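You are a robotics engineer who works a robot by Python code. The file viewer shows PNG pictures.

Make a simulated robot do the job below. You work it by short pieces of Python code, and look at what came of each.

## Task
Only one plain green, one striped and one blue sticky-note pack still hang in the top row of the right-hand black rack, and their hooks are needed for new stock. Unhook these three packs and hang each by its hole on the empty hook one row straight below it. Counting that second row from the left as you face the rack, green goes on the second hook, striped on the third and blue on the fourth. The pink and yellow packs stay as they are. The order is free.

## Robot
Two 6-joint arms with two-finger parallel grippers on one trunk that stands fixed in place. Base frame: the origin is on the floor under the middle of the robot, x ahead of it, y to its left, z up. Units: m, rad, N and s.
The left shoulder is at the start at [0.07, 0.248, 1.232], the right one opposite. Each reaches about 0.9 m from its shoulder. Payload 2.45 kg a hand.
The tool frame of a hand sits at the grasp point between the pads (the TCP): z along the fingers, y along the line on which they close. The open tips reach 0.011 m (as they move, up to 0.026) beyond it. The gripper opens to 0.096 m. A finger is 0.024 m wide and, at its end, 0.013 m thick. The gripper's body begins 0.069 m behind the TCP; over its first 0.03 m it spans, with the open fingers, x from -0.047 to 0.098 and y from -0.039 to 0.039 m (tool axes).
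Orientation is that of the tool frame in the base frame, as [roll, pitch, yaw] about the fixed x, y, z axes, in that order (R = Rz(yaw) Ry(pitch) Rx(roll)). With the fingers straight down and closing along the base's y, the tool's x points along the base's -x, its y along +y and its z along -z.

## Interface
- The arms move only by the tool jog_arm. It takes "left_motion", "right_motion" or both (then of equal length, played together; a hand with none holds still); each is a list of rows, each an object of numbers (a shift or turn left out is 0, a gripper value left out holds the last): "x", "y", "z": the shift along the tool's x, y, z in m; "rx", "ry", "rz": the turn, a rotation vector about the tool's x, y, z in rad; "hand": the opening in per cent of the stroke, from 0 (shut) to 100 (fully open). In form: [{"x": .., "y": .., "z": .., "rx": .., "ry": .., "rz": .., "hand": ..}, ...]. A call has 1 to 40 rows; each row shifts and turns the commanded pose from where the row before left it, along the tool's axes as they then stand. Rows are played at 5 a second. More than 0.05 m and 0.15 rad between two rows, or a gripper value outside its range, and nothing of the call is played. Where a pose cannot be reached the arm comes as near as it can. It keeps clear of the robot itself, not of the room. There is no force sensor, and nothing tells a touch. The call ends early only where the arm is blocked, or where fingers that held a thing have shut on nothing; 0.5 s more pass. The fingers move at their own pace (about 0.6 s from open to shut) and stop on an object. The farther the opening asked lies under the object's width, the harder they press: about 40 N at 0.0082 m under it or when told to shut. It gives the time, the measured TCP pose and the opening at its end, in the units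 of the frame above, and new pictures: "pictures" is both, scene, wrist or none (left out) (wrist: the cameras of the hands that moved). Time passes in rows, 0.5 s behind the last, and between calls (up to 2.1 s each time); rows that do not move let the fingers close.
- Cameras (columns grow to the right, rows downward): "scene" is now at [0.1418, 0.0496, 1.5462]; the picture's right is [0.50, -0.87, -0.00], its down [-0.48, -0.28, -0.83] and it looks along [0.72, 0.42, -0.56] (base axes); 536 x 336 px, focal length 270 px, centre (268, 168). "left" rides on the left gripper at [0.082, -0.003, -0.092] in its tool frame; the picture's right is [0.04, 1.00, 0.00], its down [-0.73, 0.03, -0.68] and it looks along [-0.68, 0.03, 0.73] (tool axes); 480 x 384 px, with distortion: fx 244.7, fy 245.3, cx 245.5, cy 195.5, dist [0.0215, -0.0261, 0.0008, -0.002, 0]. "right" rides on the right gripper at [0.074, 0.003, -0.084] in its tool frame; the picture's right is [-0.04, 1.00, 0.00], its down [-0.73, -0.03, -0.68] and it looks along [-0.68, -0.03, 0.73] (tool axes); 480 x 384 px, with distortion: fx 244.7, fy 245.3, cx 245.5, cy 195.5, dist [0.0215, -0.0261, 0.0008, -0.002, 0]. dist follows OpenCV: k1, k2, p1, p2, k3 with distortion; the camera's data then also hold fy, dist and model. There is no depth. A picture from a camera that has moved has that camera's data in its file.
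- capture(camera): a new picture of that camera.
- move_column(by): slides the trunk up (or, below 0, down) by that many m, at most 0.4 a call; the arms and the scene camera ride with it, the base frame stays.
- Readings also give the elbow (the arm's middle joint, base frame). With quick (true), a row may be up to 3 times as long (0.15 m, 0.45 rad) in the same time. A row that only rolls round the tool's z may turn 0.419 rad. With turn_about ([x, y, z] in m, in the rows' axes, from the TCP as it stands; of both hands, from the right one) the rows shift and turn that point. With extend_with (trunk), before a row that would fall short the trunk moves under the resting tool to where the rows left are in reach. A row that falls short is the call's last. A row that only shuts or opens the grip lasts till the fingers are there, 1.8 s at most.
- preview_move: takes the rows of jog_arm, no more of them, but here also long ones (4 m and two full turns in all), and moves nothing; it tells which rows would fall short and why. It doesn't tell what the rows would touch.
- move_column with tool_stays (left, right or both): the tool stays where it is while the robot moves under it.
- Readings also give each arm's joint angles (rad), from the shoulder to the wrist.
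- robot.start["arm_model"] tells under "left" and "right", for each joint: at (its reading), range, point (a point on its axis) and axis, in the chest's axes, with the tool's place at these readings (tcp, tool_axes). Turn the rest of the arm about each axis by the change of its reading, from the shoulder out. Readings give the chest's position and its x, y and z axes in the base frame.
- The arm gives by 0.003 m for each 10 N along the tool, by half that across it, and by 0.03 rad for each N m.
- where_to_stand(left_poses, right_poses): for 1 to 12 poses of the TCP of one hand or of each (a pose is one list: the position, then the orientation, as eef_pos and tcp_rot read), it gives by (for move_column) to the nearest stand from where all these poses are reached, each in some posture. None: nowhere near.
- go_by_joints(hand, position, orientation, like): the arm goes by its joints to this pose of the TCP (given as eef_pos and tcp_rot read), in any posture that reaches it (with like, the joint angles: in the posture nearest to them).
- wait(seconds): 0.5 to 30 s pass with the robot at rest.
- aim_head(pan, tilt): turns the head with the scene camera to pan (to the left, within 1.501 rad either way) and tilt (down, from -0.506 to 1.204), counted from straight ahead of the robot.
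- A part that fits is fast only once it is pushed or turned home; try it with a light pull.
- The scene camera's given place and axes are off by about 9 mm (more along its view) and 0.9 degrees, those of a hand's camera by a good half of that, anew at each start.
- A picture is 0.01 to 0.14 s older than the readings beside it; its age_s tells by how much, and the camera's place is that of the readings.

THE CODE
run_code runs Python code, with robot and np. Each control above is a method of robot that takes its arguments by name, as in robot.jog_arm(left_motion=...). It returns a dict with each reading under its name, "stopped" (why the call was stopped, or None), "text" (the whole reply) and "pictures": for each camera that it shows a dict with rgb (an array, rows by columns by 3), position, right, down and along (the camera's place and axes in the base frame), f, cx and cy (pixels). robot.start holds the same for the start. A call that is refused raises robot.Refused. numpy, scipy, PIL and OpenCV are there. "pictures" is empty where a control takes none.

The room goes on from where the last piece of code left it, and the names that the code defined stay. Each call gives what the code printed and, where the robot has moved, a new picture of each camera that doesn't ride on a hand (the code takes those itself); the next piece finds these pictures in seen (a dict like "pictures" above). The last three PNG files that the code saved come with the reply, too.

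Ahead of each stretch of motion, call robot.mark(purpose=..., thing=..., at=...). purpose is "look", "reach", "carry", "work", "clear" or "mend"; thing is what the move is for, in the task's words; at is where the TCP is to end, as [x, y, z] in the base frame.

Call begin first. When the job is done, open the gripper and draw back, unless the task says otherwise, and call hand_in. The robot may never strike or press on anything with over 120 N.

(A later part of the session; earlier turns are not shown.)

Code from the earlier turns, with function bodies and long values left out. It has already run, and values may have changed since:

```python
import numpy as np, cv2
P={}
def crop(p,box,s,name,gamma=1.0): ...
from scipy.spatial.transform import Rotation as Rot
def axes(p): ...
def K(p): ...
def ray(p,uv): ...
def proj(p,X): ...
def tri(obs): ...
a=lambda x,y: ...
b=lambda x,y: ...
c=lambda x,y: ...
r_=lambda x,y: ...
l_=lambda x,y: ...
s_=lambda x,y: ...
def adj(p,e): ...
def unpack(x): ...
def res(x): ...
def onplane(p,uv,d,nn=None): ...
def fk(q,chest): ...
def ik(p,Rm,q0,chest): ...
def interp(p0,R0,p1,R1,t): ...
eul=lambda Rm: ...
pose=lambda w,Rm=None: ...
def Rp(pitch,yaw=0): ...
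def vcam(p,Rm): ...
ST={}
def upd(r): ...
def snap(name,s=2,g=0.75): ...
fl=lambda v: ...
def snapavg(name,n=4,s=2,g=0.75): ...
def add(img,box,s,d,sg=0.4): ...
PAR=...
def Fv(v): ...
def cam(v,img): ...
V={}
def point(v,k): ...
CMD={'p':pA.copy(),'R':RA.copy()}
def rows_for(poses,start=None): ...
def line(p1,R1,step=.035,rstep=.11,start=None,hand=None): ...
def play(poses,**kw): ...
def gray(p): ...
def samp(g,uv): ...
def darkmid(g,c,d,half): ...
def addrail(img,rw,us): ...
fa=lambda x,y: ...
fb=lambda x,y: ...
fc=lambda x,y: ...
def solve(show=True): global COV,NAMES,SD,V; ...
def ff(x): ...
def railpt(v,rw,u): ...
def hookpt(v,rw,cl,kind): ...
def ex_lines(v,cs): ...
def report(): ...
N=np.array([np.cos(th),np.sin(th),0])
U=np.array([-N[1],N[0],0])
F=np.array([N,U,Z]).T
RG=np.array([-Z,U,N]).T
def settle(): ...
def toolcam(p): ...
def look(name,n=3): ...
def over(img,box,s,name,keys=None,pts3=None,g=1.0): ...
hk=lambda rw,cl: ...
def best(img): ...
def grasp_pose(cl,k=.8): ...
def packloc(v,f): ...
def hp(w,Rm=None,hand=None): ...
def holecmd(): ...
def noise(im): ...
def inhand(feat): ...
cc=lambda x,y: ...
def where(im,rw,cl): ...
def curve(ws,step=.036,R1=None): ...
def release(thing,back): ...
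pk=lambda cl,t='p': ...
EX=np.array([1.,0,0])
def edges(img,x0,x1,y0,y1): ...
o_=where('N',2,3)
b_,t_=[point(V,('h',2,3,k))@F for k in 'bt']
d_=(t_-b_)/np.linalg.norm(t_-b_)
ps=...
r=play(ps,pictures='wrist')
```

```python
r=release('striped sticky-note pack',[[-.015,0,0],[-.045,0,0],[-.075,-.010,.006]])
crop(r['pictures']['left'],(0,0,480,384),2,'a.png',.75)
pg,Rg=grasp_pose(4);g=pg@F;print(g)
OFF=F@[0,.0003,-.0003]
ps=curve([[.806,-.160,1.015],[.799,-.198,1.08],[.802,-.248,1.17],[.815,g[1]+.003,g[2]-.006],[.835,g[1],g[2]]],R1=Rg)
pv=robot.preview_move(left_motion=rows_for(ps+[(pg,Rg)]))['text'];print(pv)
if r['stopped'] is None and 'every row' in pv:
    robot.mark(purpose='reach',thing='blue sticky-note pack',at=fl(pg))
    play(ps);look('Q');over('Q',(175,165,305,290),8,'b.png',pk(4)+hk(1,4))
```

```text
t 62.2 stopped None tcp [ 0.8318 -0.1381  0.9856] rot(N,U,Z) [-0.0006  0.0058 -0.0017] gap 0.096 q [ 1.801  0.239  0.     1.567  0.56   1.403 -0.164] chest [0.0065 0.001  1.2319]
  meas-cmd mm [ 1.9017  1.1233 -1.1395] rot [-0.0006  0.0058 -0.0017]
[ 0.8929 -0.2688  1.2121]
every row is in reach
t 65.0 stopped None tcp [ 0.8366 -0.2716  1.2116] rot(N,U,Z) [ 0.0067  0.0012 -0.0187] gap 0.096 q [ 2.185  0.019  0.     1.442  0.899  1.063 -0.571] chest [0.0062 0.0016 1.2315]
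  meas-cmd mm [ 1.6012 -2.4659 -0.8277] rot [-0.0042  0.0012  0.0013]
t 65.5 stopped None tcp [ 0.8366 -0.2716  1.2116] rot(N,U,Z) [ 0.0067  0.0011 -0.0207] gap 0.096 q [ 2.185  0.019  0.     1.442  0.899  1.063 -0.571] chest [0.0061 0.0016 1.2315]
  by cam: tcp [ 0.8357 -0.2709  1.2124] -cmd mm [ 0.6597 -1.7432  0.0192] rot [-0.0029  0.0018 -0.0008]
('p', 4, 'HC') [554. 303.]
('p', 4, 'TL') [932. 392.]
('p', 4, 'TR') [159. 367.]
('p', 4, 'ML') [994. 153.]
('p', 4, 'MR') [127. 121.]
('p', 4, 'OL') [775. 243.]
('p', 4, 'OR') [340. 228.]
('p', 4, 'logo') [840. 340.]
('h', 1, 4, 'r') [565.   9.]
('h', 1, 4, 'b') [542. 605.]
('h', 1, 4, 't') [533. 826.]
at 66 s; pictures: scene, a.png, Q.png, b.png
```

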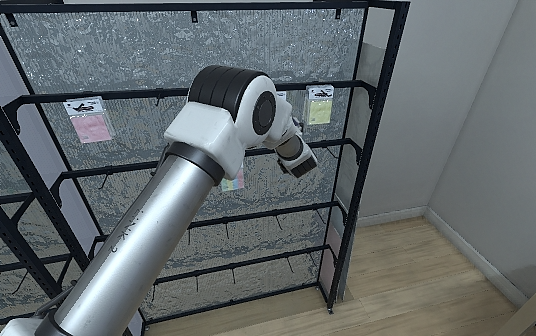

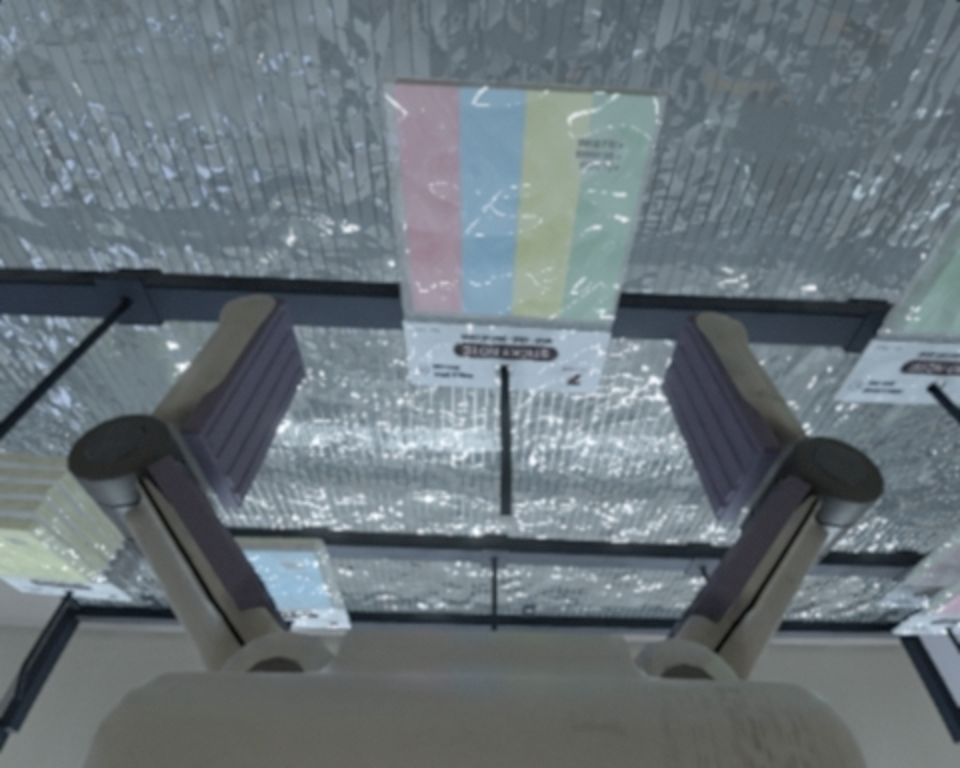

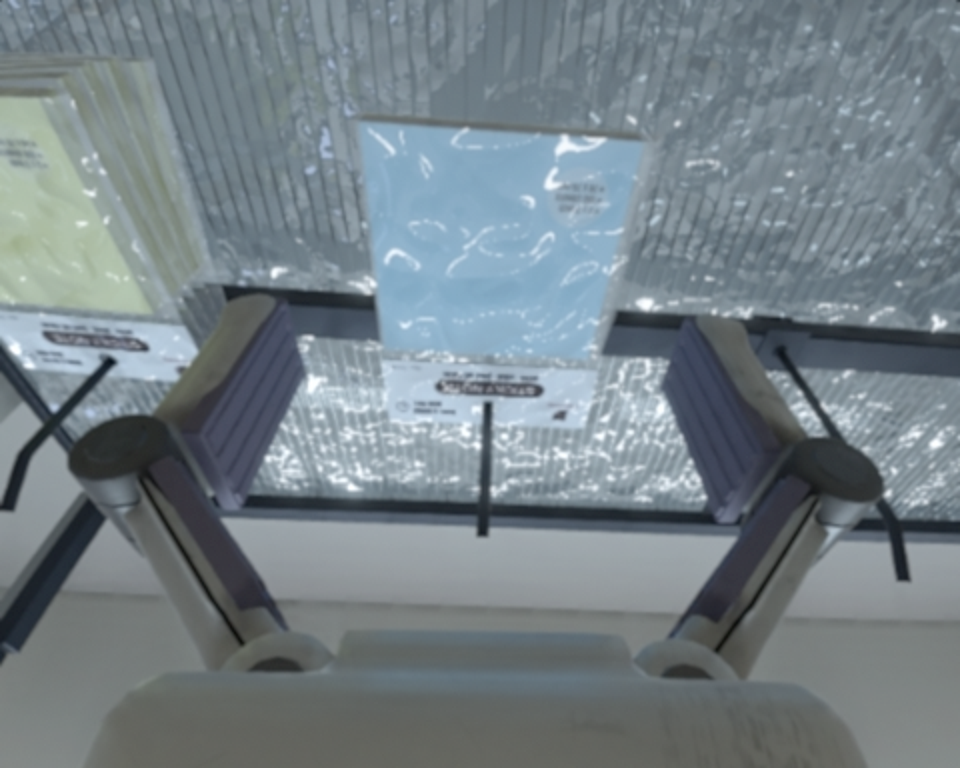

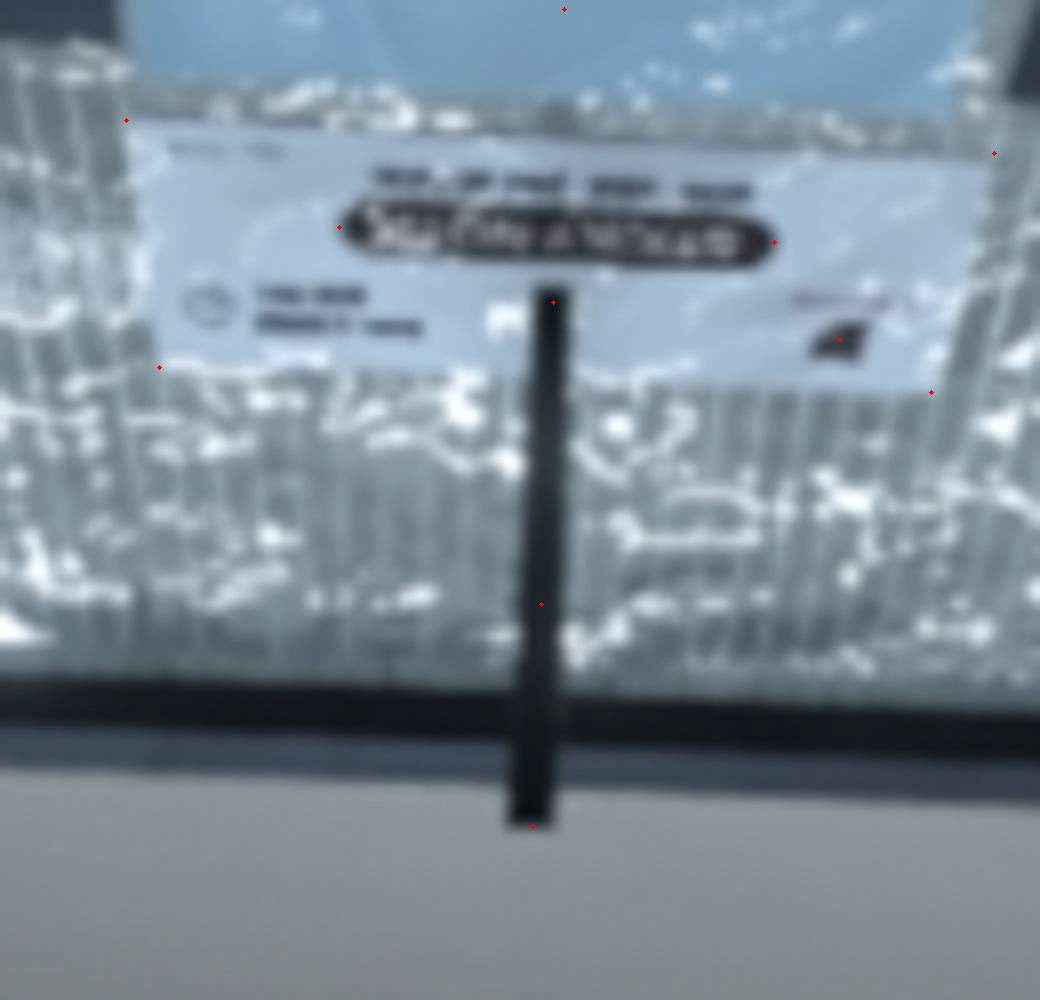

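```python
add('Q',(175,165),8,{('p',4,'HC'):(553,308,.5),('p',4,'OL'):(777,244),('p',4,'OR'):(340,228),('p',4,'ML'):(993,160),('p',4,'MR'):(127,121),('p',4,'logo'):(840,341),('p',4,'TL'):(936,395,.6),('h',1,4,'t'):(531,828)})
add('Q',(0,0),2,{('h',1,3,'t'):(903,580,.7),('h',1,3,'r'):(781,352,.8),('p',4,'bar'):(580,199,1)})
noise('Q');solve(False);report()
tp,tR=best('Q');OFF=tp-CMD['p'];print(OFF@F);assert np.linalg.norm(OFF)<.0035
pg,Rg=grasp_pose(4,1.0);print(pg@F)
ps=line(pg-OFF-N*.02,Rg,step=.03);ps+=line(pg-OFF-N*.003,Rg,step=.012,start=ps[-1]);ps+=[(pg-OFF,Rg,None)]
play(ps);play([(CMD['p'],Rg,78)]);snapavg('U',3)
over('U',(165,230,320,320),7,'b.png',pk(4))
```

```text
rms 0.4853093439631897 cost 126.01665926192815
  out A ('p', 3, 'hole') [-0.7  0.9]
  out C ('p', 3, 'ML') [ 1.4 -0.3]
  out D ('p', 2, 'ML') [ 1.  -0.1]
  out D ('p', 2, 'HC') [ 0.3 -1. ]
(1, 2) r[0.9477 0.0549 1.2879] b[0.856  0.0546 1.2886] t[0.8394 0.0546 1.2983]
(1, 3) r[ 0.9476 -0.1208  1.2838] b[ 0.8469 -0.1211  1.2839] t[ 0.8302 -0.1212  1.2935]
(1, 4) r[ 0.9476 -0.2695  1.2804] b[ 0.8557 -0.2696  1.2805] t[ 0.839  -0.2696  1.2902]
(2, 2) r[0.9506 0.0661 1.0477] b[0.8573 0.0662 1.0479] t[0.8406 0.0663 1.0576]
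(2, 3) r[ 0.9503 -0.129   1.0481] b[ 0.8571 -0.129   1.0483] t[ 0.8404 -0.129   1.058 ]
(2, 4) r[ 0.9501 -0.3136  1.0485] b[ 0.8567 -0.3137  1.0488] t[ 0.84   -0.3138  1.0585]
pack 2 [0.9043 0.0548 1.2883] [np.float64(-0.0121), np.float64(0.0034), np.float64(-0.0429)]
pack 3 [ 0.8977 -0.121   1.2839] [np.float64(-0.0129), np.float64(0.0036), np.float64(0.0102)]
pack 4 [ 0.8929 -0.2696  1.2804] [np.float64(0.0119), np.float64(0.008), np.float64(-0.0193)]
[ 0.0004 -0.0016 -0.0005]
[ 0.8929 -0.2688  1.2124]
t 67.6 stopped None tcp [ 0.8911 -0.2674  1.2116] rot(N,U,Z) [ 0.0077  0.0013 -0.0177] gap 0.096 q [ 2.098  0.101  0.     1.232  0.871  0.965 -0.665] chest [0.0062 0.0018 1.2315]
  meas-cmd mm [-1.4127 -0.2603 -1.3317] rot [-0.0042  0.0013  0.0017]
t 68.6 stopped None tcp [ 0.891  -0.2677  1.2118] rot(N,U,Z) [ 0.0136  0.0023 -0.0187] gap 0.0841 q [ 2.1    0.101  0.     1.232  0.871  0.963 -0.672] chest [0.0062 0.0017 1.2315]
  meas-cmd mm [-1.5548 -0.5429 -1.1317] rot [0.0018 0.0023 0.0007]
('p', 4, 'HC') [521. 227.]
('p', 4, 'TL') [934. 302.]
('p', 4, 'TR') [ 94. 280.]
('p', 4, 'ML') [1009.   99.]
('p', 4, 'MR') [38. 70.]
('p', 4, 'OL') [764. 176.]
('p', 4, 'OR') [282. 162.]
('p', 4, 'logo') [834. 258.]
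at 69 s; pictures: scene, U.png, b.png
```

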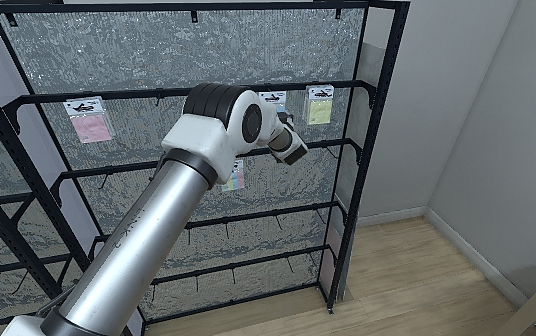

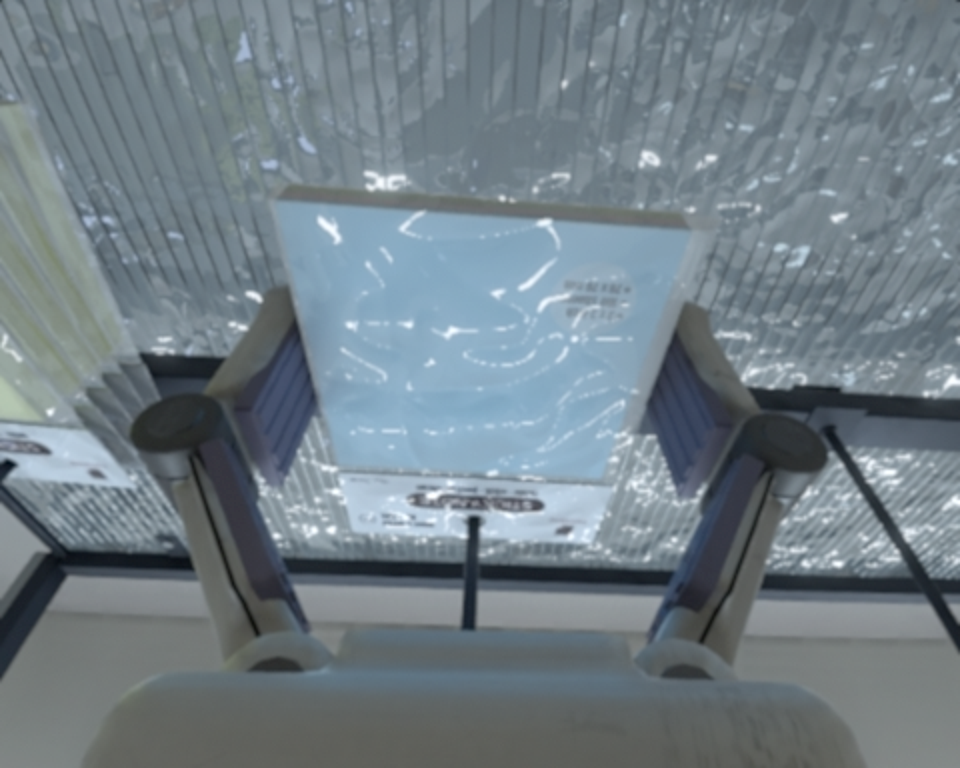

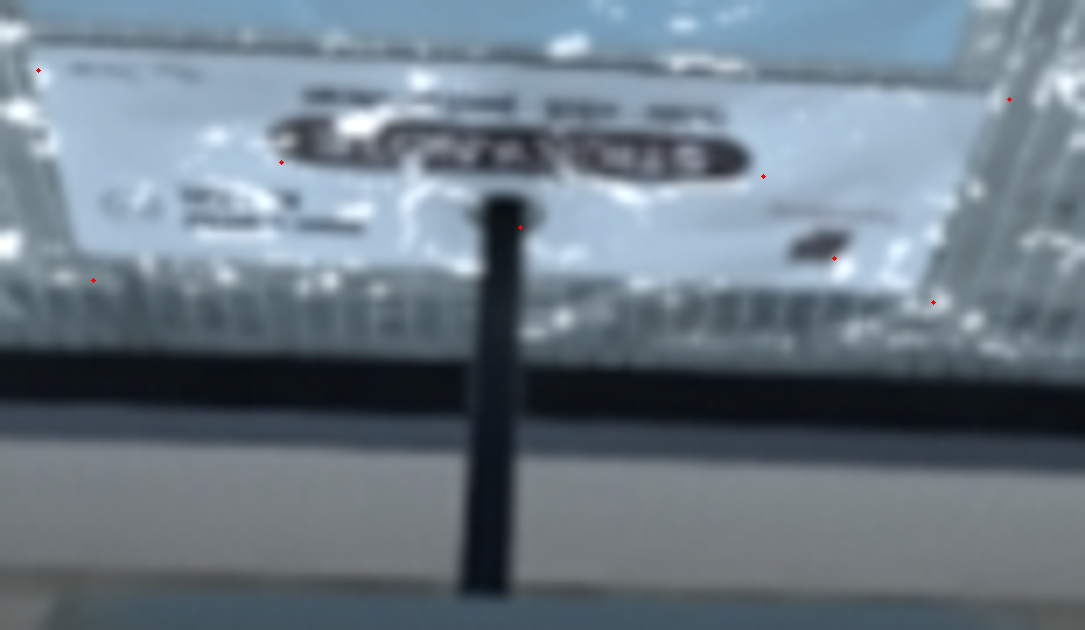

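```python
HUV=cc(507,214)
print(inhand({'OL':cc(751,160),'OR':cc(268,140),'ML':cc(990,92),'MR':cc(28,45),'TL':cc(919,293),'TR':cc(80,251),'logo':cc(820,246)}))
HT=onplane(cam(V,'T'),HUV,-.0665,EX);print(HT)
tp,tR=toolcam(P['U']);print('cam off',(tp-CMD['p'])@F)
b_,t_=[point(V,('h',1,4,k))@F for k in 'bt'];d_=(t_-b_)/np.linalg.norm(t_-b_)
OFF=F@[-.0008,0,-.0007];OFF=OFF+U*(b_[1]+.0001-holecmd()[1]);h0=holecmd();print(OFF@F,h0)
t2=point(V,('h',2,4,'t'))@F
Rg=CMD['R'];Rmid=interp(h0,Rg,h0,RG,.5)[1]
ps=[hp([h0[0]-.003,b_[1],b_[2]],Rg),hp([h0[0]-.017,b_[1],b_[2]],Rmid),hp(b_+[.005,0,0])]
ps+=[hp(b_+d_*s) for s in (.0005,.006,.012,.018,.026)]
ps+=[hp(t_+[-.019,-.001,.004]),hp(t_+[-.025,-.013,.004]),hp(t_+[-.025,-.032,.002]),hp([.815,t2[1],1.288])]
pv=robot.preview_move(left_motion=rows_for(ps))['text'];print(pv)
if 'every row' in pv and np.linalg.norm(OFF)<.003:
    robot.mark(purpose='carry',thing='blue sticky-note pack',at=fl(hp([.9,t2[1],1.046])[0]))
    r=play(ps,pictures='wrist');crop(r['pictures']['left'],(0,0,480,384),2,'a.png',.75)
```

```text
inhand [-0.0681 -0.0014  0.0025  0.0072  0.0142  0.0201] 1.3 [0.0004 0.0001 0.0003 0.0066 0.0077 0.0053]
[-0.0661 -0.0014  0.0025]
[-0.0665 -0.0013  0.0022]
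cam off [-0.0007 -0.0016 -0.0011]
[-0.0008 -0.0002 -0.0007] [ 0.8939 -0.2695  1.2787]
every row is in reach
t 72.1 stopped None tcp [ 0.8142 -0.3121  1.2215] rot(N,U,Z) [ 0.0006  0.0017 -0.0015] gap 0.0841 q [ 2.166 -0.08   0.     1.353  1.054  1.045 -0.653] chest [0.0061 0.0013 1.2315]
  meas-cmd mm [ 0.5626  0.0789 -0.7   ] rot [ 0.0006  0.0017 -0.0015]
at 72 s; pictures: scene, a.png
```

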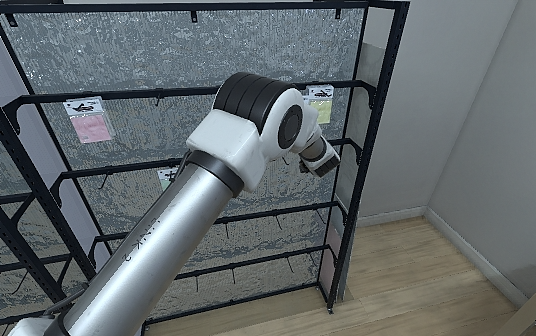

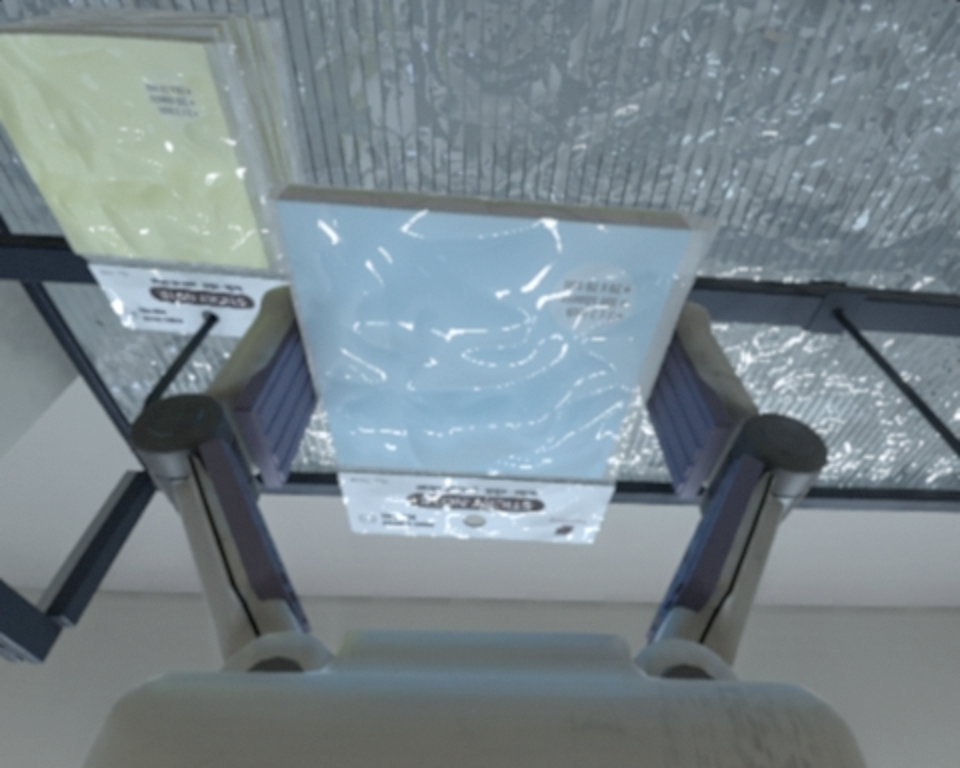

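```python
z0=ST['ch'][2]
r=robot.move_column(by=-0.12);upd(r);print(r['right_eef_pos'])
CMD['p']=CMD['p']+[0,0,-.12]
look('W');over('W',(215,5,290,110),9,'b.png',hk(2,4));over('W',(165,230,320,320),7,'c.png',hk(1,4))
print(robot.preview_move(left_motion=rows_for([hp(t2+[-.02,0,0]),hp(t2),hp([.87,t2[1],1.048]),hp([.905,t2[1],1.046])]))['text'])
```

```text
t 74.2 stopped None tcp [ 0.8138 -0.3113  1.1014] rot(N,U,Z) [0.0007 0.0047 0.0005] gap 0.0841 q [ 2.168 -0.079  0.     1.354  1.051  1.045 -0.649] chest [ 0.006  -0.0009  1.1115]
[0.5625, -0.2476, 1.204]
t 74.7 stopped None tcp [ 0.814  -0.3117  1.1009] rot(N,U,Z) [0.0012 0.0036 0.0005] gap 0.0841 q [ 2.168 -0.079  0.     1.354  1.051  1.045 -0.649] chest [ 0.0064 -0.0008  1.1115]
  by cam: tcp [ 0.8133 -0.3125  1.1019] -cmd mm [-0.3487 -0.3022 -0.3402] rot [ 0.0003  0.0026 -0.0027]
('h', 2, 4, 'r') [281.  75.]
('h', 2, 4, 'b') [277. 317.]
('h', 2, 4, 't') [267. 619.]
('h', 1, 4, 'r') [738. -47.]
('h', 1, 4, 'b') [778. 397.]
('h', 1, 4, 't') [779. 531.]
every row is in reach
at 75 s; pictures: scene, W.png, b.png, c.png
```

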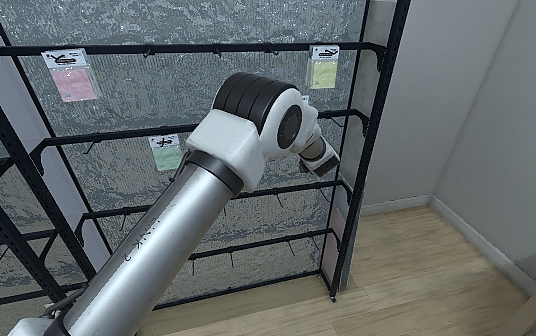

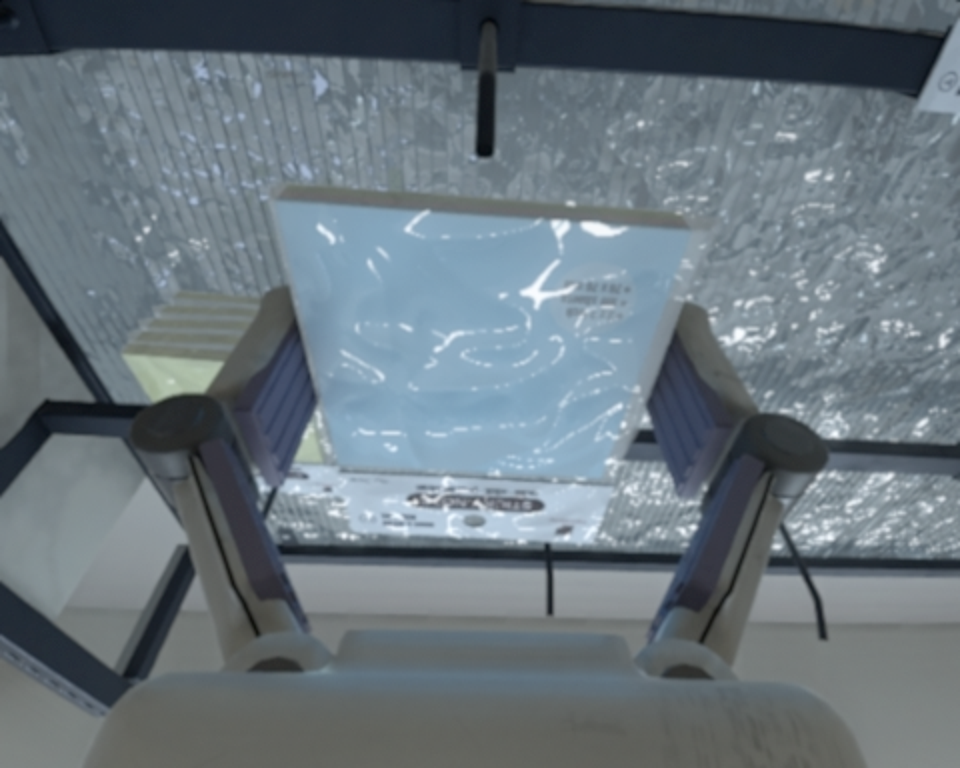

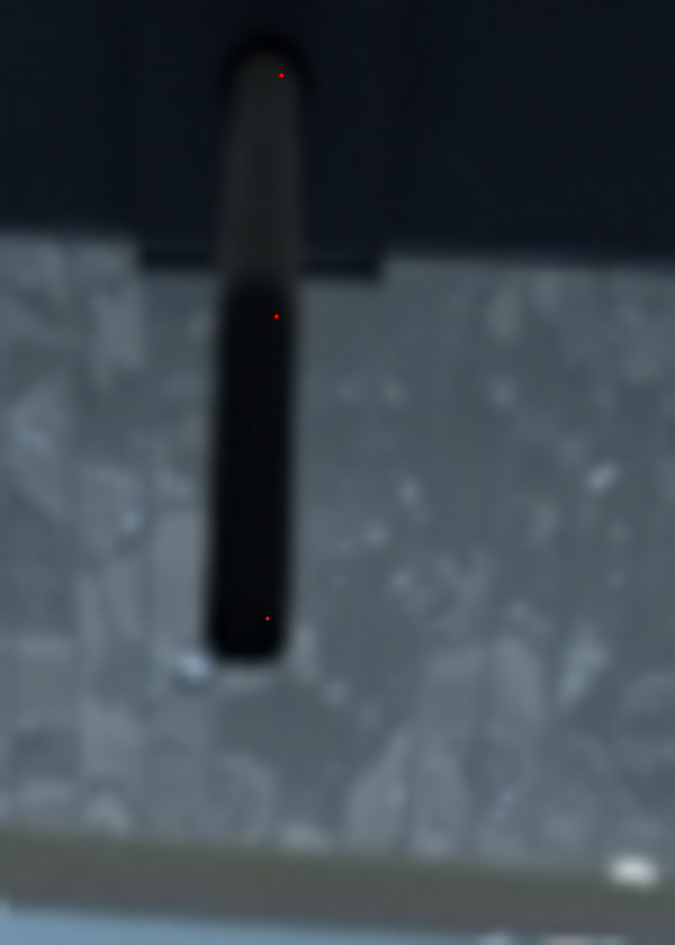

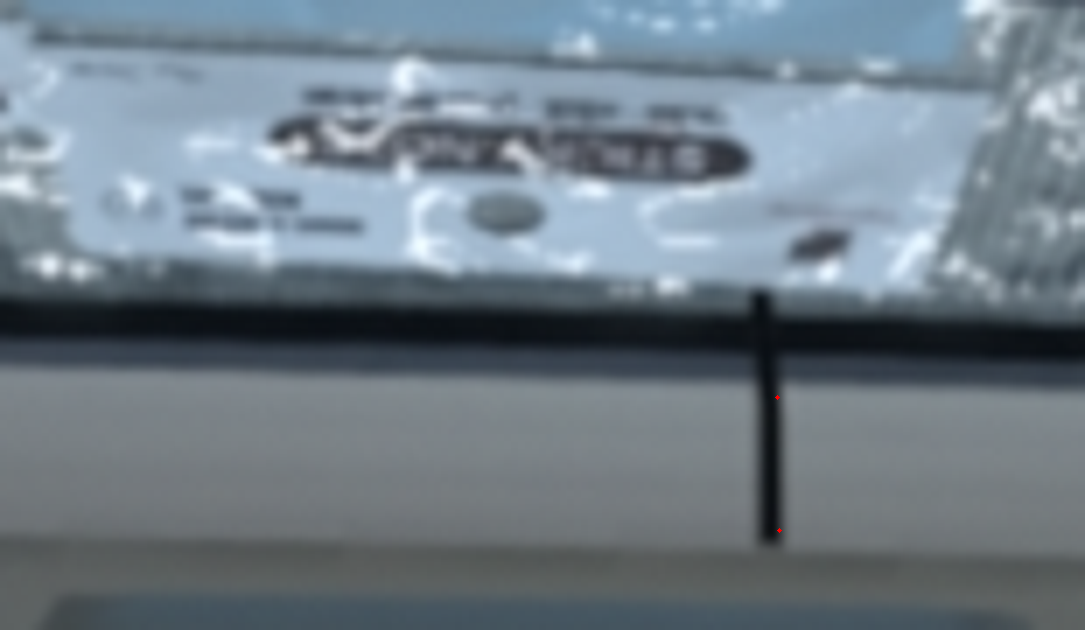

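```python
add('W',(215,5),9,{('h',2,4,'t'):(247,625),('h',2,4,'b'):(258,316,.7),('h',2,4,'r'):(267,76,.7)})
add('W',(165,230),7,{('h',1,4,'t'):(770,544)});add('W',(0,0),2,{('h',1,3,'t'):(823.5,639,.7)})
noise('W');solve(False)
OFF=where('W',2,4);print(OFF@F);assert np.linalg.norm(OFF)<.003
b_,t_=[point(V,('h',2,4,k))@F for k in 'bt'];d_=(t_-b_)/np.linalg.norm(t_-b_);print(b_,t_)
ps=[hp(t_+w) for w in ([-.025,0,.085],[-.024,0,.055],[-.022,0,.028],[-.018,0,.012],[-.012,0,.005],[-.006,0,.002],[-.0015,0,.0004])]
play(ps);look('X')
over('X',(215,245,265,285),20,'c.png',hk(2,4))
over('X',(0,125,80,215),10,'b.png',hk(2,5),pts3=[Fv(V)@hookpt(V,2,5,l) for l in(.01,.02,.03)],g=.6)
```

```text
rms 0.4853046023289197 cost 129.19451437323312
  out A ('p', 3, 'hole') [-0.7  0.9]
  out C ('p', 3, 'ML') [ 1.4 -0.3]
  out D ('p', 2, 'ML') [ 1.  -0.1]
  out D ('p', 2, 'HC') [ 0.3 -1. ]
off [ 0.5847  0.5232 -0.4586] [-0.0007  0.0035 -0.0022]
hole [ 0.8166 -0.313   1.1682] hole-tip mm [-23.1097   1.0009 110.1076] tip px [[242.4261  74.3783]] hole px (237.42857142857144, 260.57142857142856)
[ 0.0008  0.0006 -0.0005]
[ 0.8564 -0.3139  1.0484] [ 0.8397 -0.314   1.0581]
t 76.5 stopped None tcp [ 0.8354 -0.3122  0.9924] rot(N,U,Z) [ 0.0005  0.0017 -0.0015] gap 0.0841 q [ 1.92  -0.044  0.     1.208  0.969  1.103 -0.555] chest [0.0045 0.0001 1.1116]
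  meas-cmd mm [ 0.166   1.0317 -0.0924] rot [ 0.0005  0.0017 -0.0015]
t 77.0 stopped None tcp [ 0.8354 -0.3121  0.9926] rot(N,U,Z) [ 0.0015  0.0046 -0.0025] gap 0.0841 q [ 1.92  -0.044  0.     1.208  0.969  1.103 -0.555] chest [0.0045 0.0001 1.1116]
  by cam: tcp [ 0.8341 -0.3117  0.992 ] -cmd mm [-1.1559  1.5273 -0.5241] rot [ 0.0007  0.0036 -0.0027]
('h', 2, 4, 'r') [  503. -1813.]
('h', 2, 4, 'b') [ 447. -341.]
('h', 2, 4, 't') [425. 225.]
('h', 2, 5, 'r') [521. 222.]
('h', 2, 5, 'b') [-234.  943.]
('h', 2, 5, 't') [-322. 1225.]
at 77 s; pictures: scene, X.png, c.png, b.png
```

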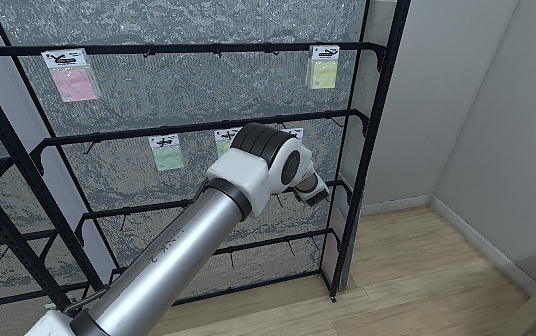

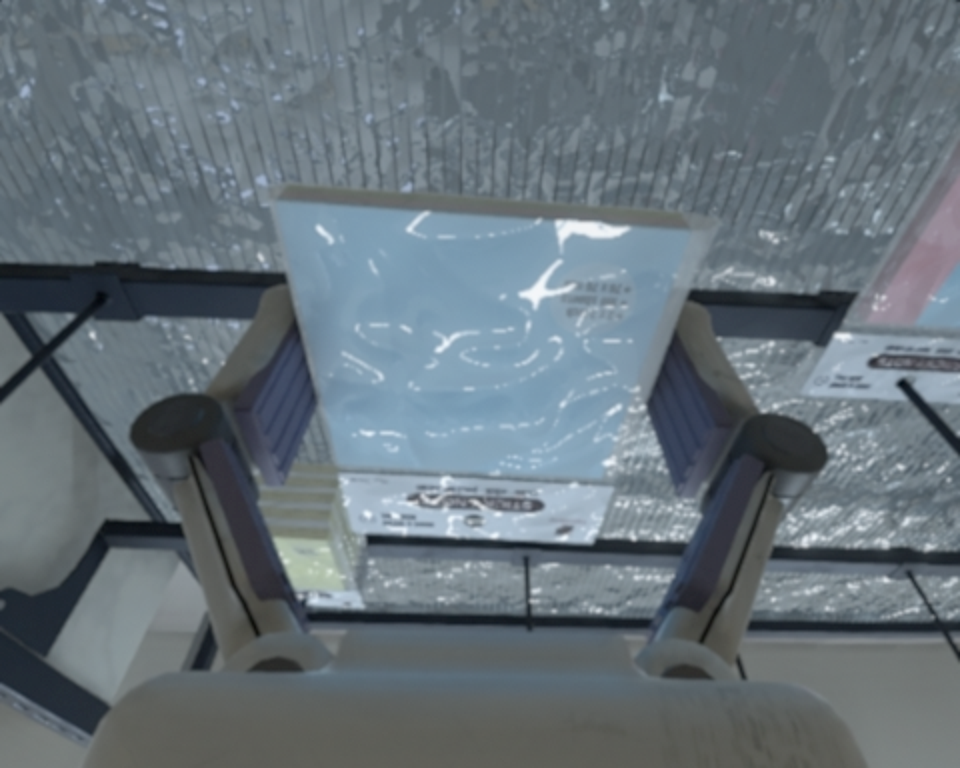

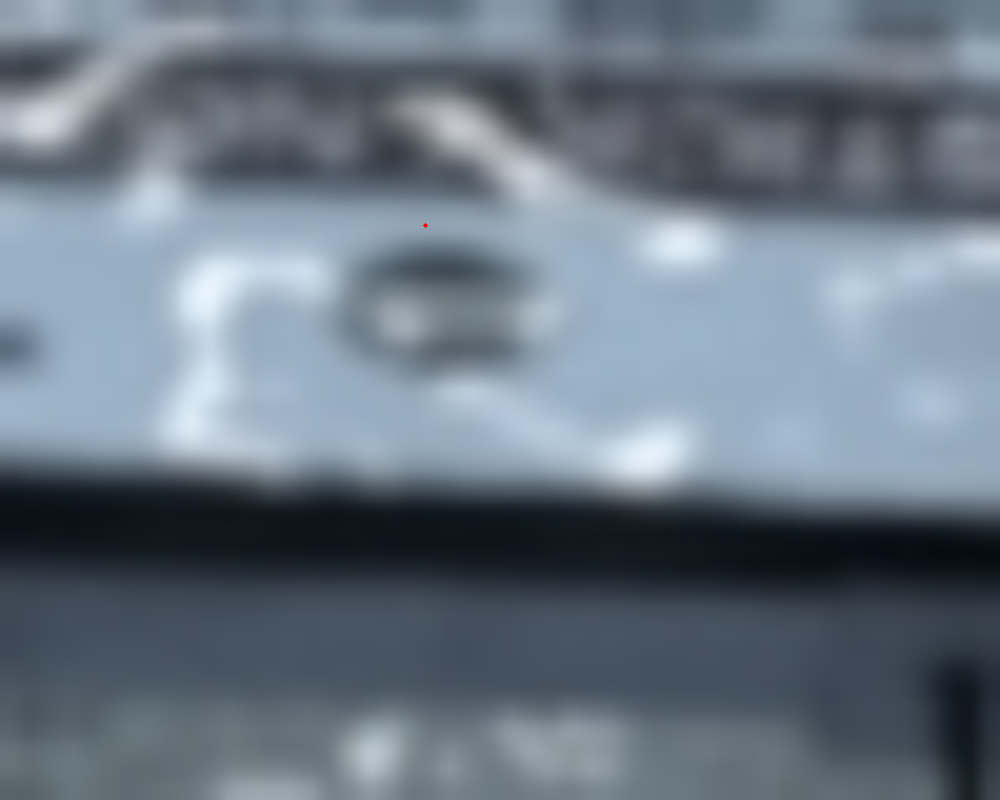

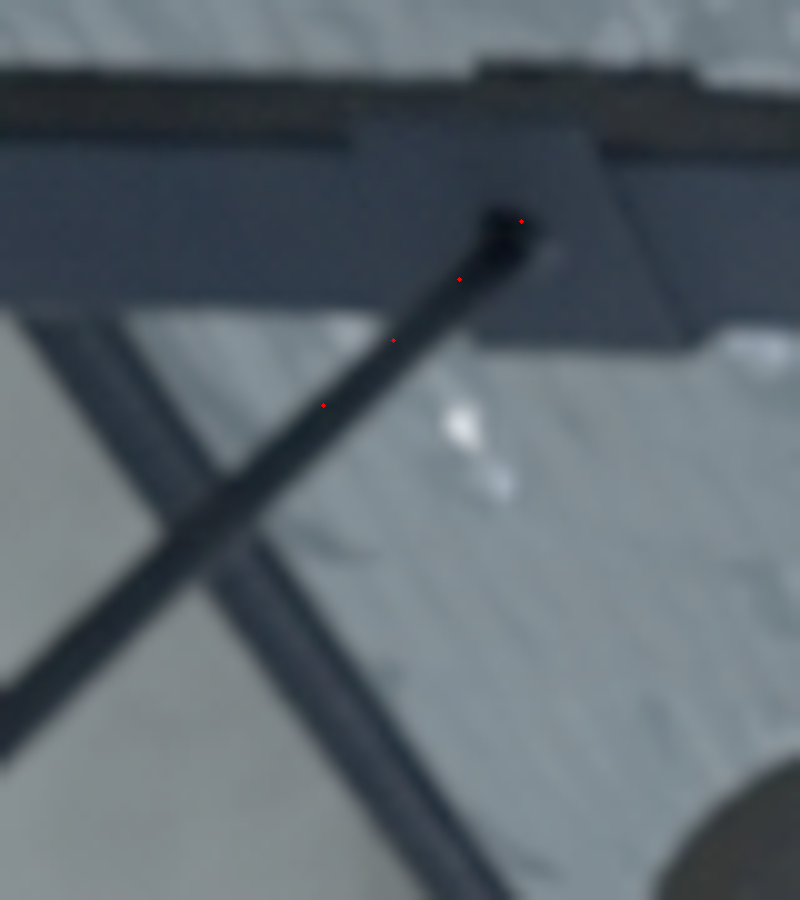

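```python
OFF=F@[.0005,.0009,-.0004]
ps=[hp(t_+d_*s) for s in (-.001,-.0045)]
play(ps);snapavg('Y',2)
over('Y',(215,245,265,285),20,'c.png',hk(2,4))
```

```text
t 77.8 stopped None tcp [ 0.8423 -0.3123  0.9884] rot(N,U,Z) [ 0.0014  0.0035 -0.0025] gap 0.0841 q [ 1.901 -0.037  0.     1.175  0.967  1.094 -0.569] chest [0.0046 0.0001 1.1116]
  meas-cmd mm [ 1.3926  1.2088 -1.3619] rot [ 0.0014  0.0035 -0.0025]
('h', 2, 4, 'r') [  507. -1659.]
('h', 2, 4, 'b') [459. -94.]
('h', 2, 4, 't') [439. 494.]
at 78 s; pictures: scene, Y.png, c.png
```

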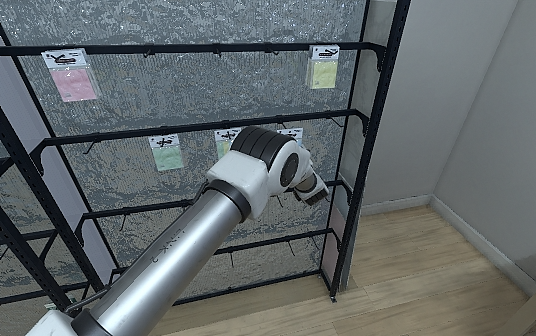

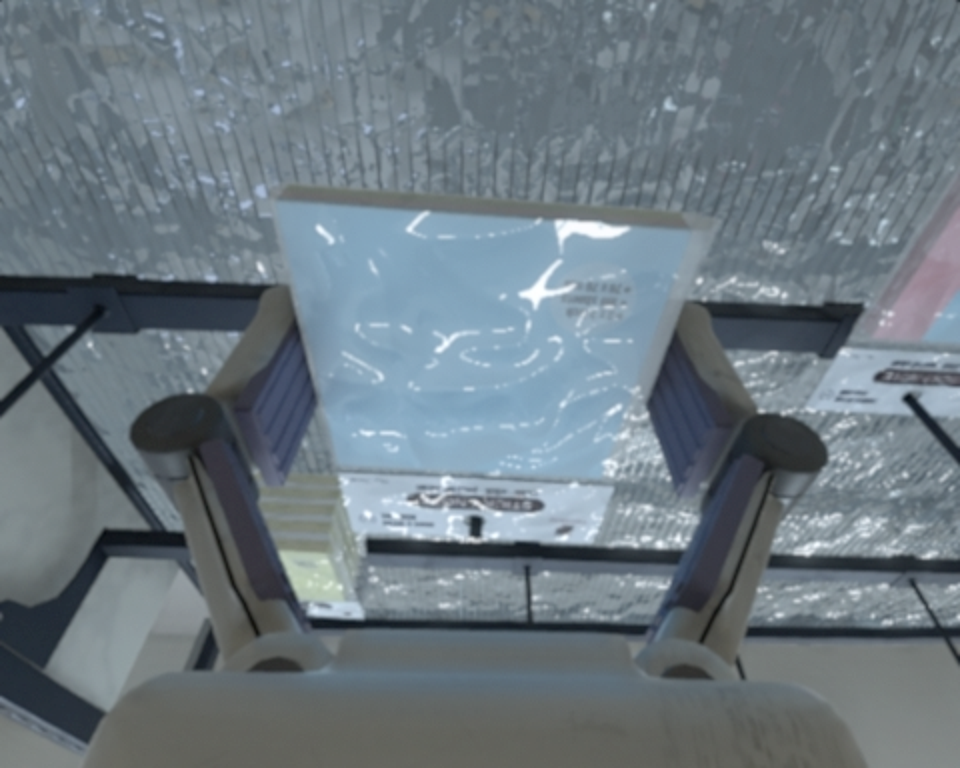

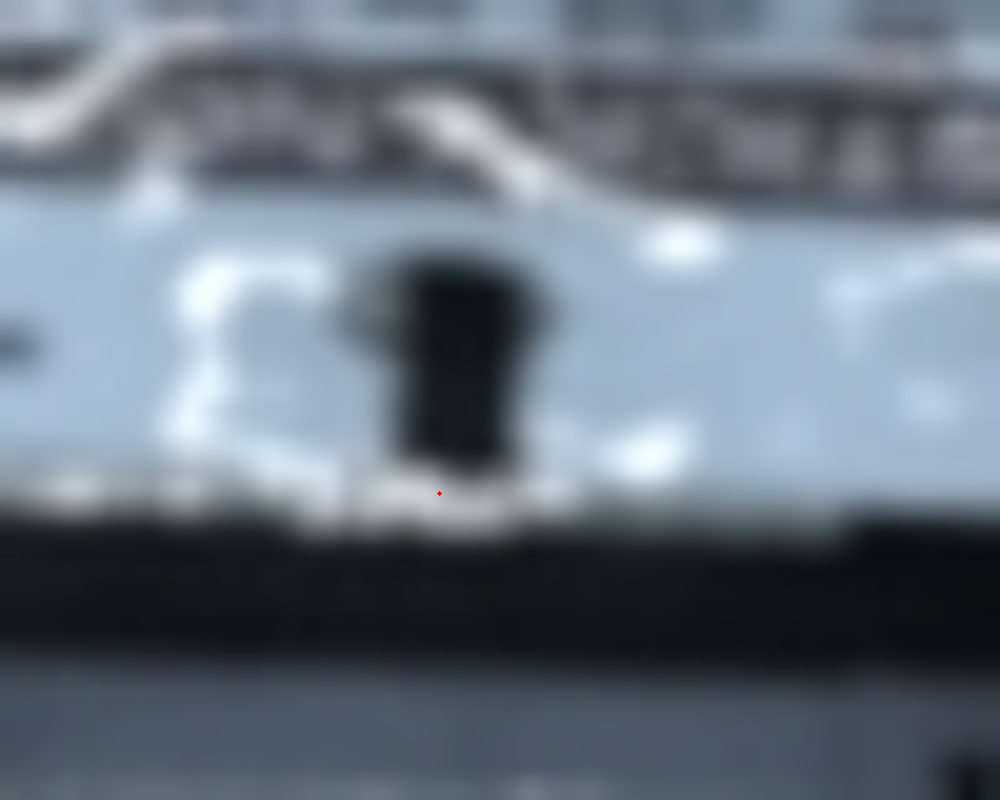

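```python
OFF=F@[.0008,.0003,-.0008]
ps=[hp(t_+d_*s) for s in (-.0095,-.0145)]+[hp(b_+w) for w in([.0005,0,.0002],[.006,0,0],[.019,0,0],[.034,0,0],[.045,0,-.0003],[.048,0,-.001])]
r=play(ps,pictures='wrist');crop(r['pictures']['left'],(0,0,480,384),2,'a.png',.75)
back=[[-.015,0,0],[-.045,0,0],[-.085,0,0],[-.125,0,0],[-.16,0,0],[-.18,0,0]]
print(robot.preview_move(left_motion=rows_for([(CMD['p']+F@np.array(d),CMD['R']) for d in back]))['text'])
```

```text
t 80.4 stopped None tcp [ 0.9002 -0.3115  0.9807] rot(N,U,Z) [ 0.0012  0.0036 -0.0025] gap 0.0841 q [ 1.77   0.04   0.     0.874  0.972  0.965 -0.703] chest [0.0046 0.0003 1.1116]
  meas-cmd mm [-1.2952  1.4637 -0.9893] rot [ 0.0012  0.0036 -0.0025]
every row is in reach
at 80 s; pictures: scene, a.png
```

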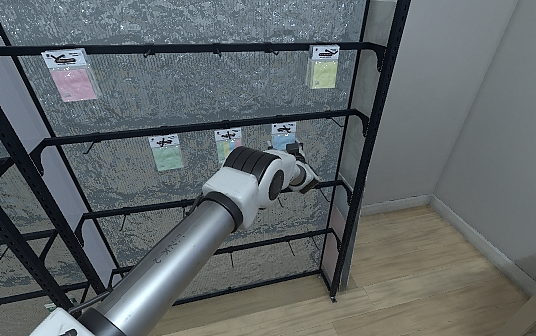

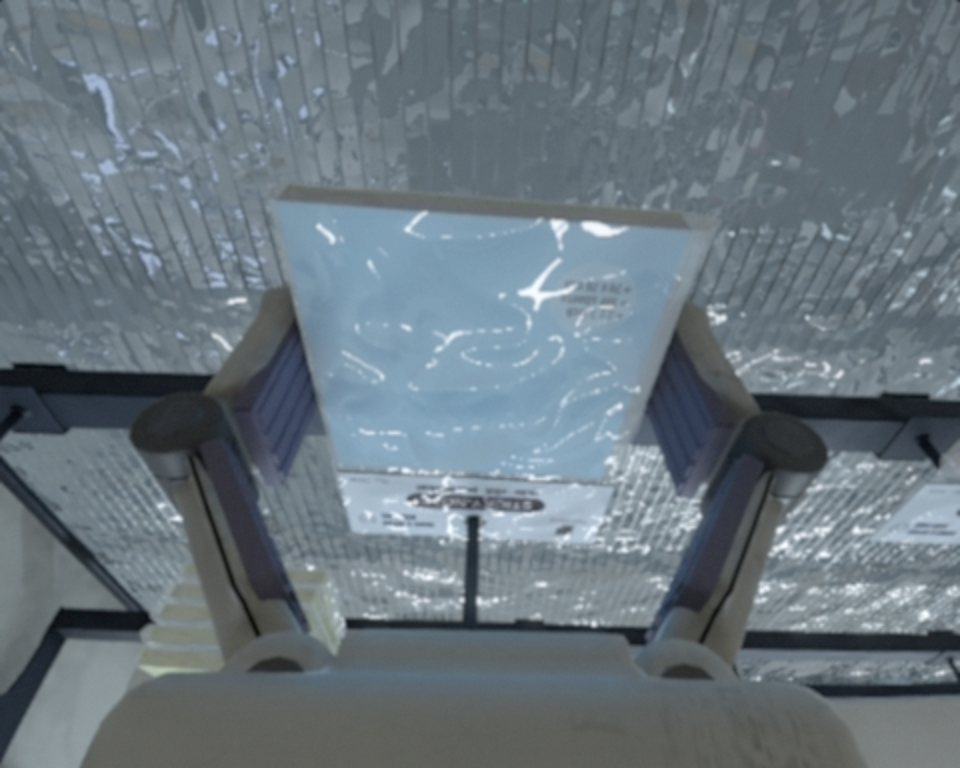

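```python
r=release('blue sticky-note pack',back)
look('Zf')
p=robot.capture(camera='scene')['pictures']['scene'];crop(p,(20,30,400,200),3,'a.png',.8)
```

```text
t 82.7 stopped None tcp [ 0.7207 -0.3102  0.9806] rot(N,U,Z) [ 0.0024  0.0042 -0.0025] gap 0.0958 q [ 2.037 -0.255  0.     1.56   1.1    1.241 -0.351] chest [ 0.0043 -0.0002  1.1116]
  meas-cmd mm [-0.7565  2.7189 -1.0893] rot [ 0.0024  0.0042 -0.0025]
t 83.2 stopped None tcp [ 0.7205 -0.3104  0.9809] rot(N,U,Z) [ 0.0028  0.0051 -0.0015] gap 0.0958 q [ 2.037 -0.255  0.     1.559  1.101  1.241 -0.351] chest [ 0.0041 -0.0004  1.1116]
  by cam: tcp [ 0.7205 -0.3099  0.9818] -cmd mm [-0.9505  3.0805  0.1095] rot [ 0.0014  0.0044 -0.0044]
at 83 s; pictures: scene, Zf.png, a.png
```

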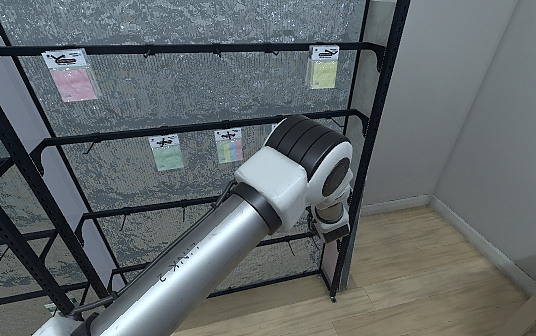

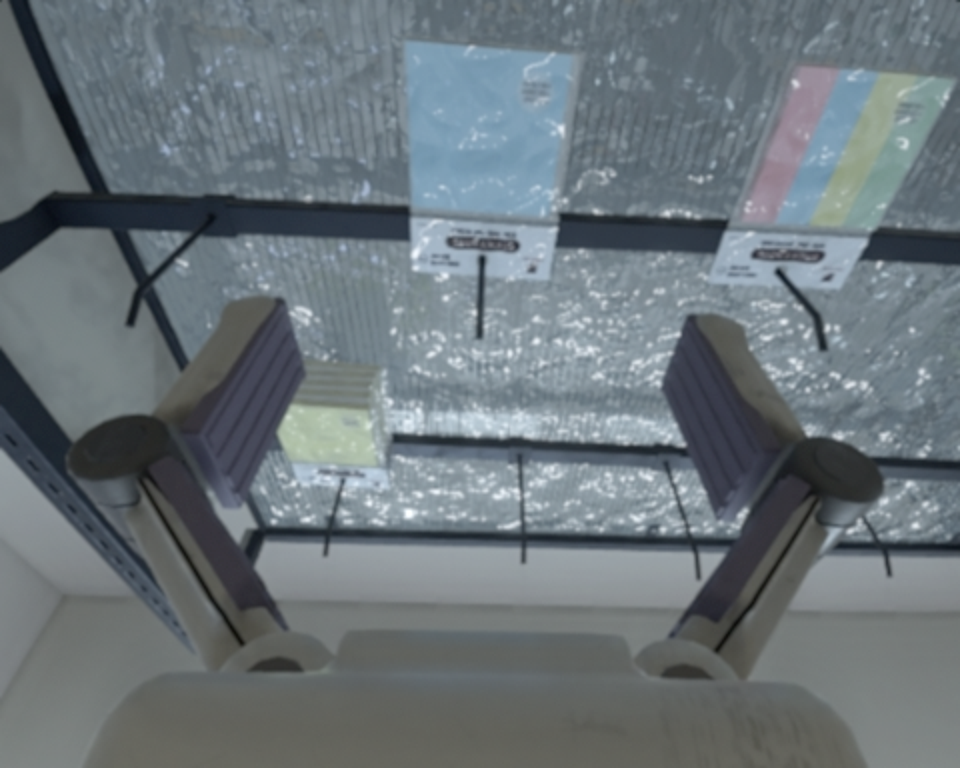

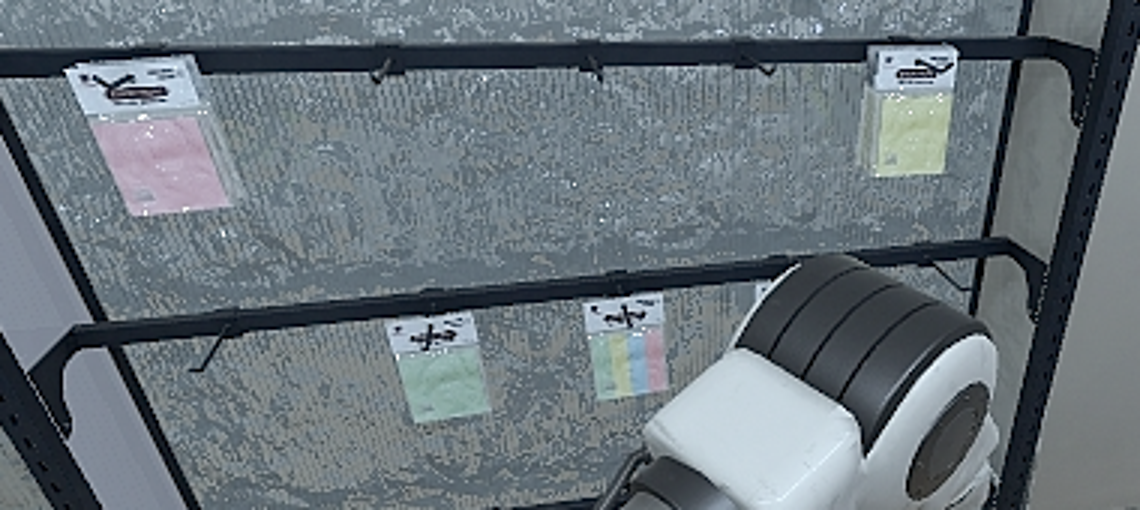

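Request:
hand_in()

```text
Handed in.
```

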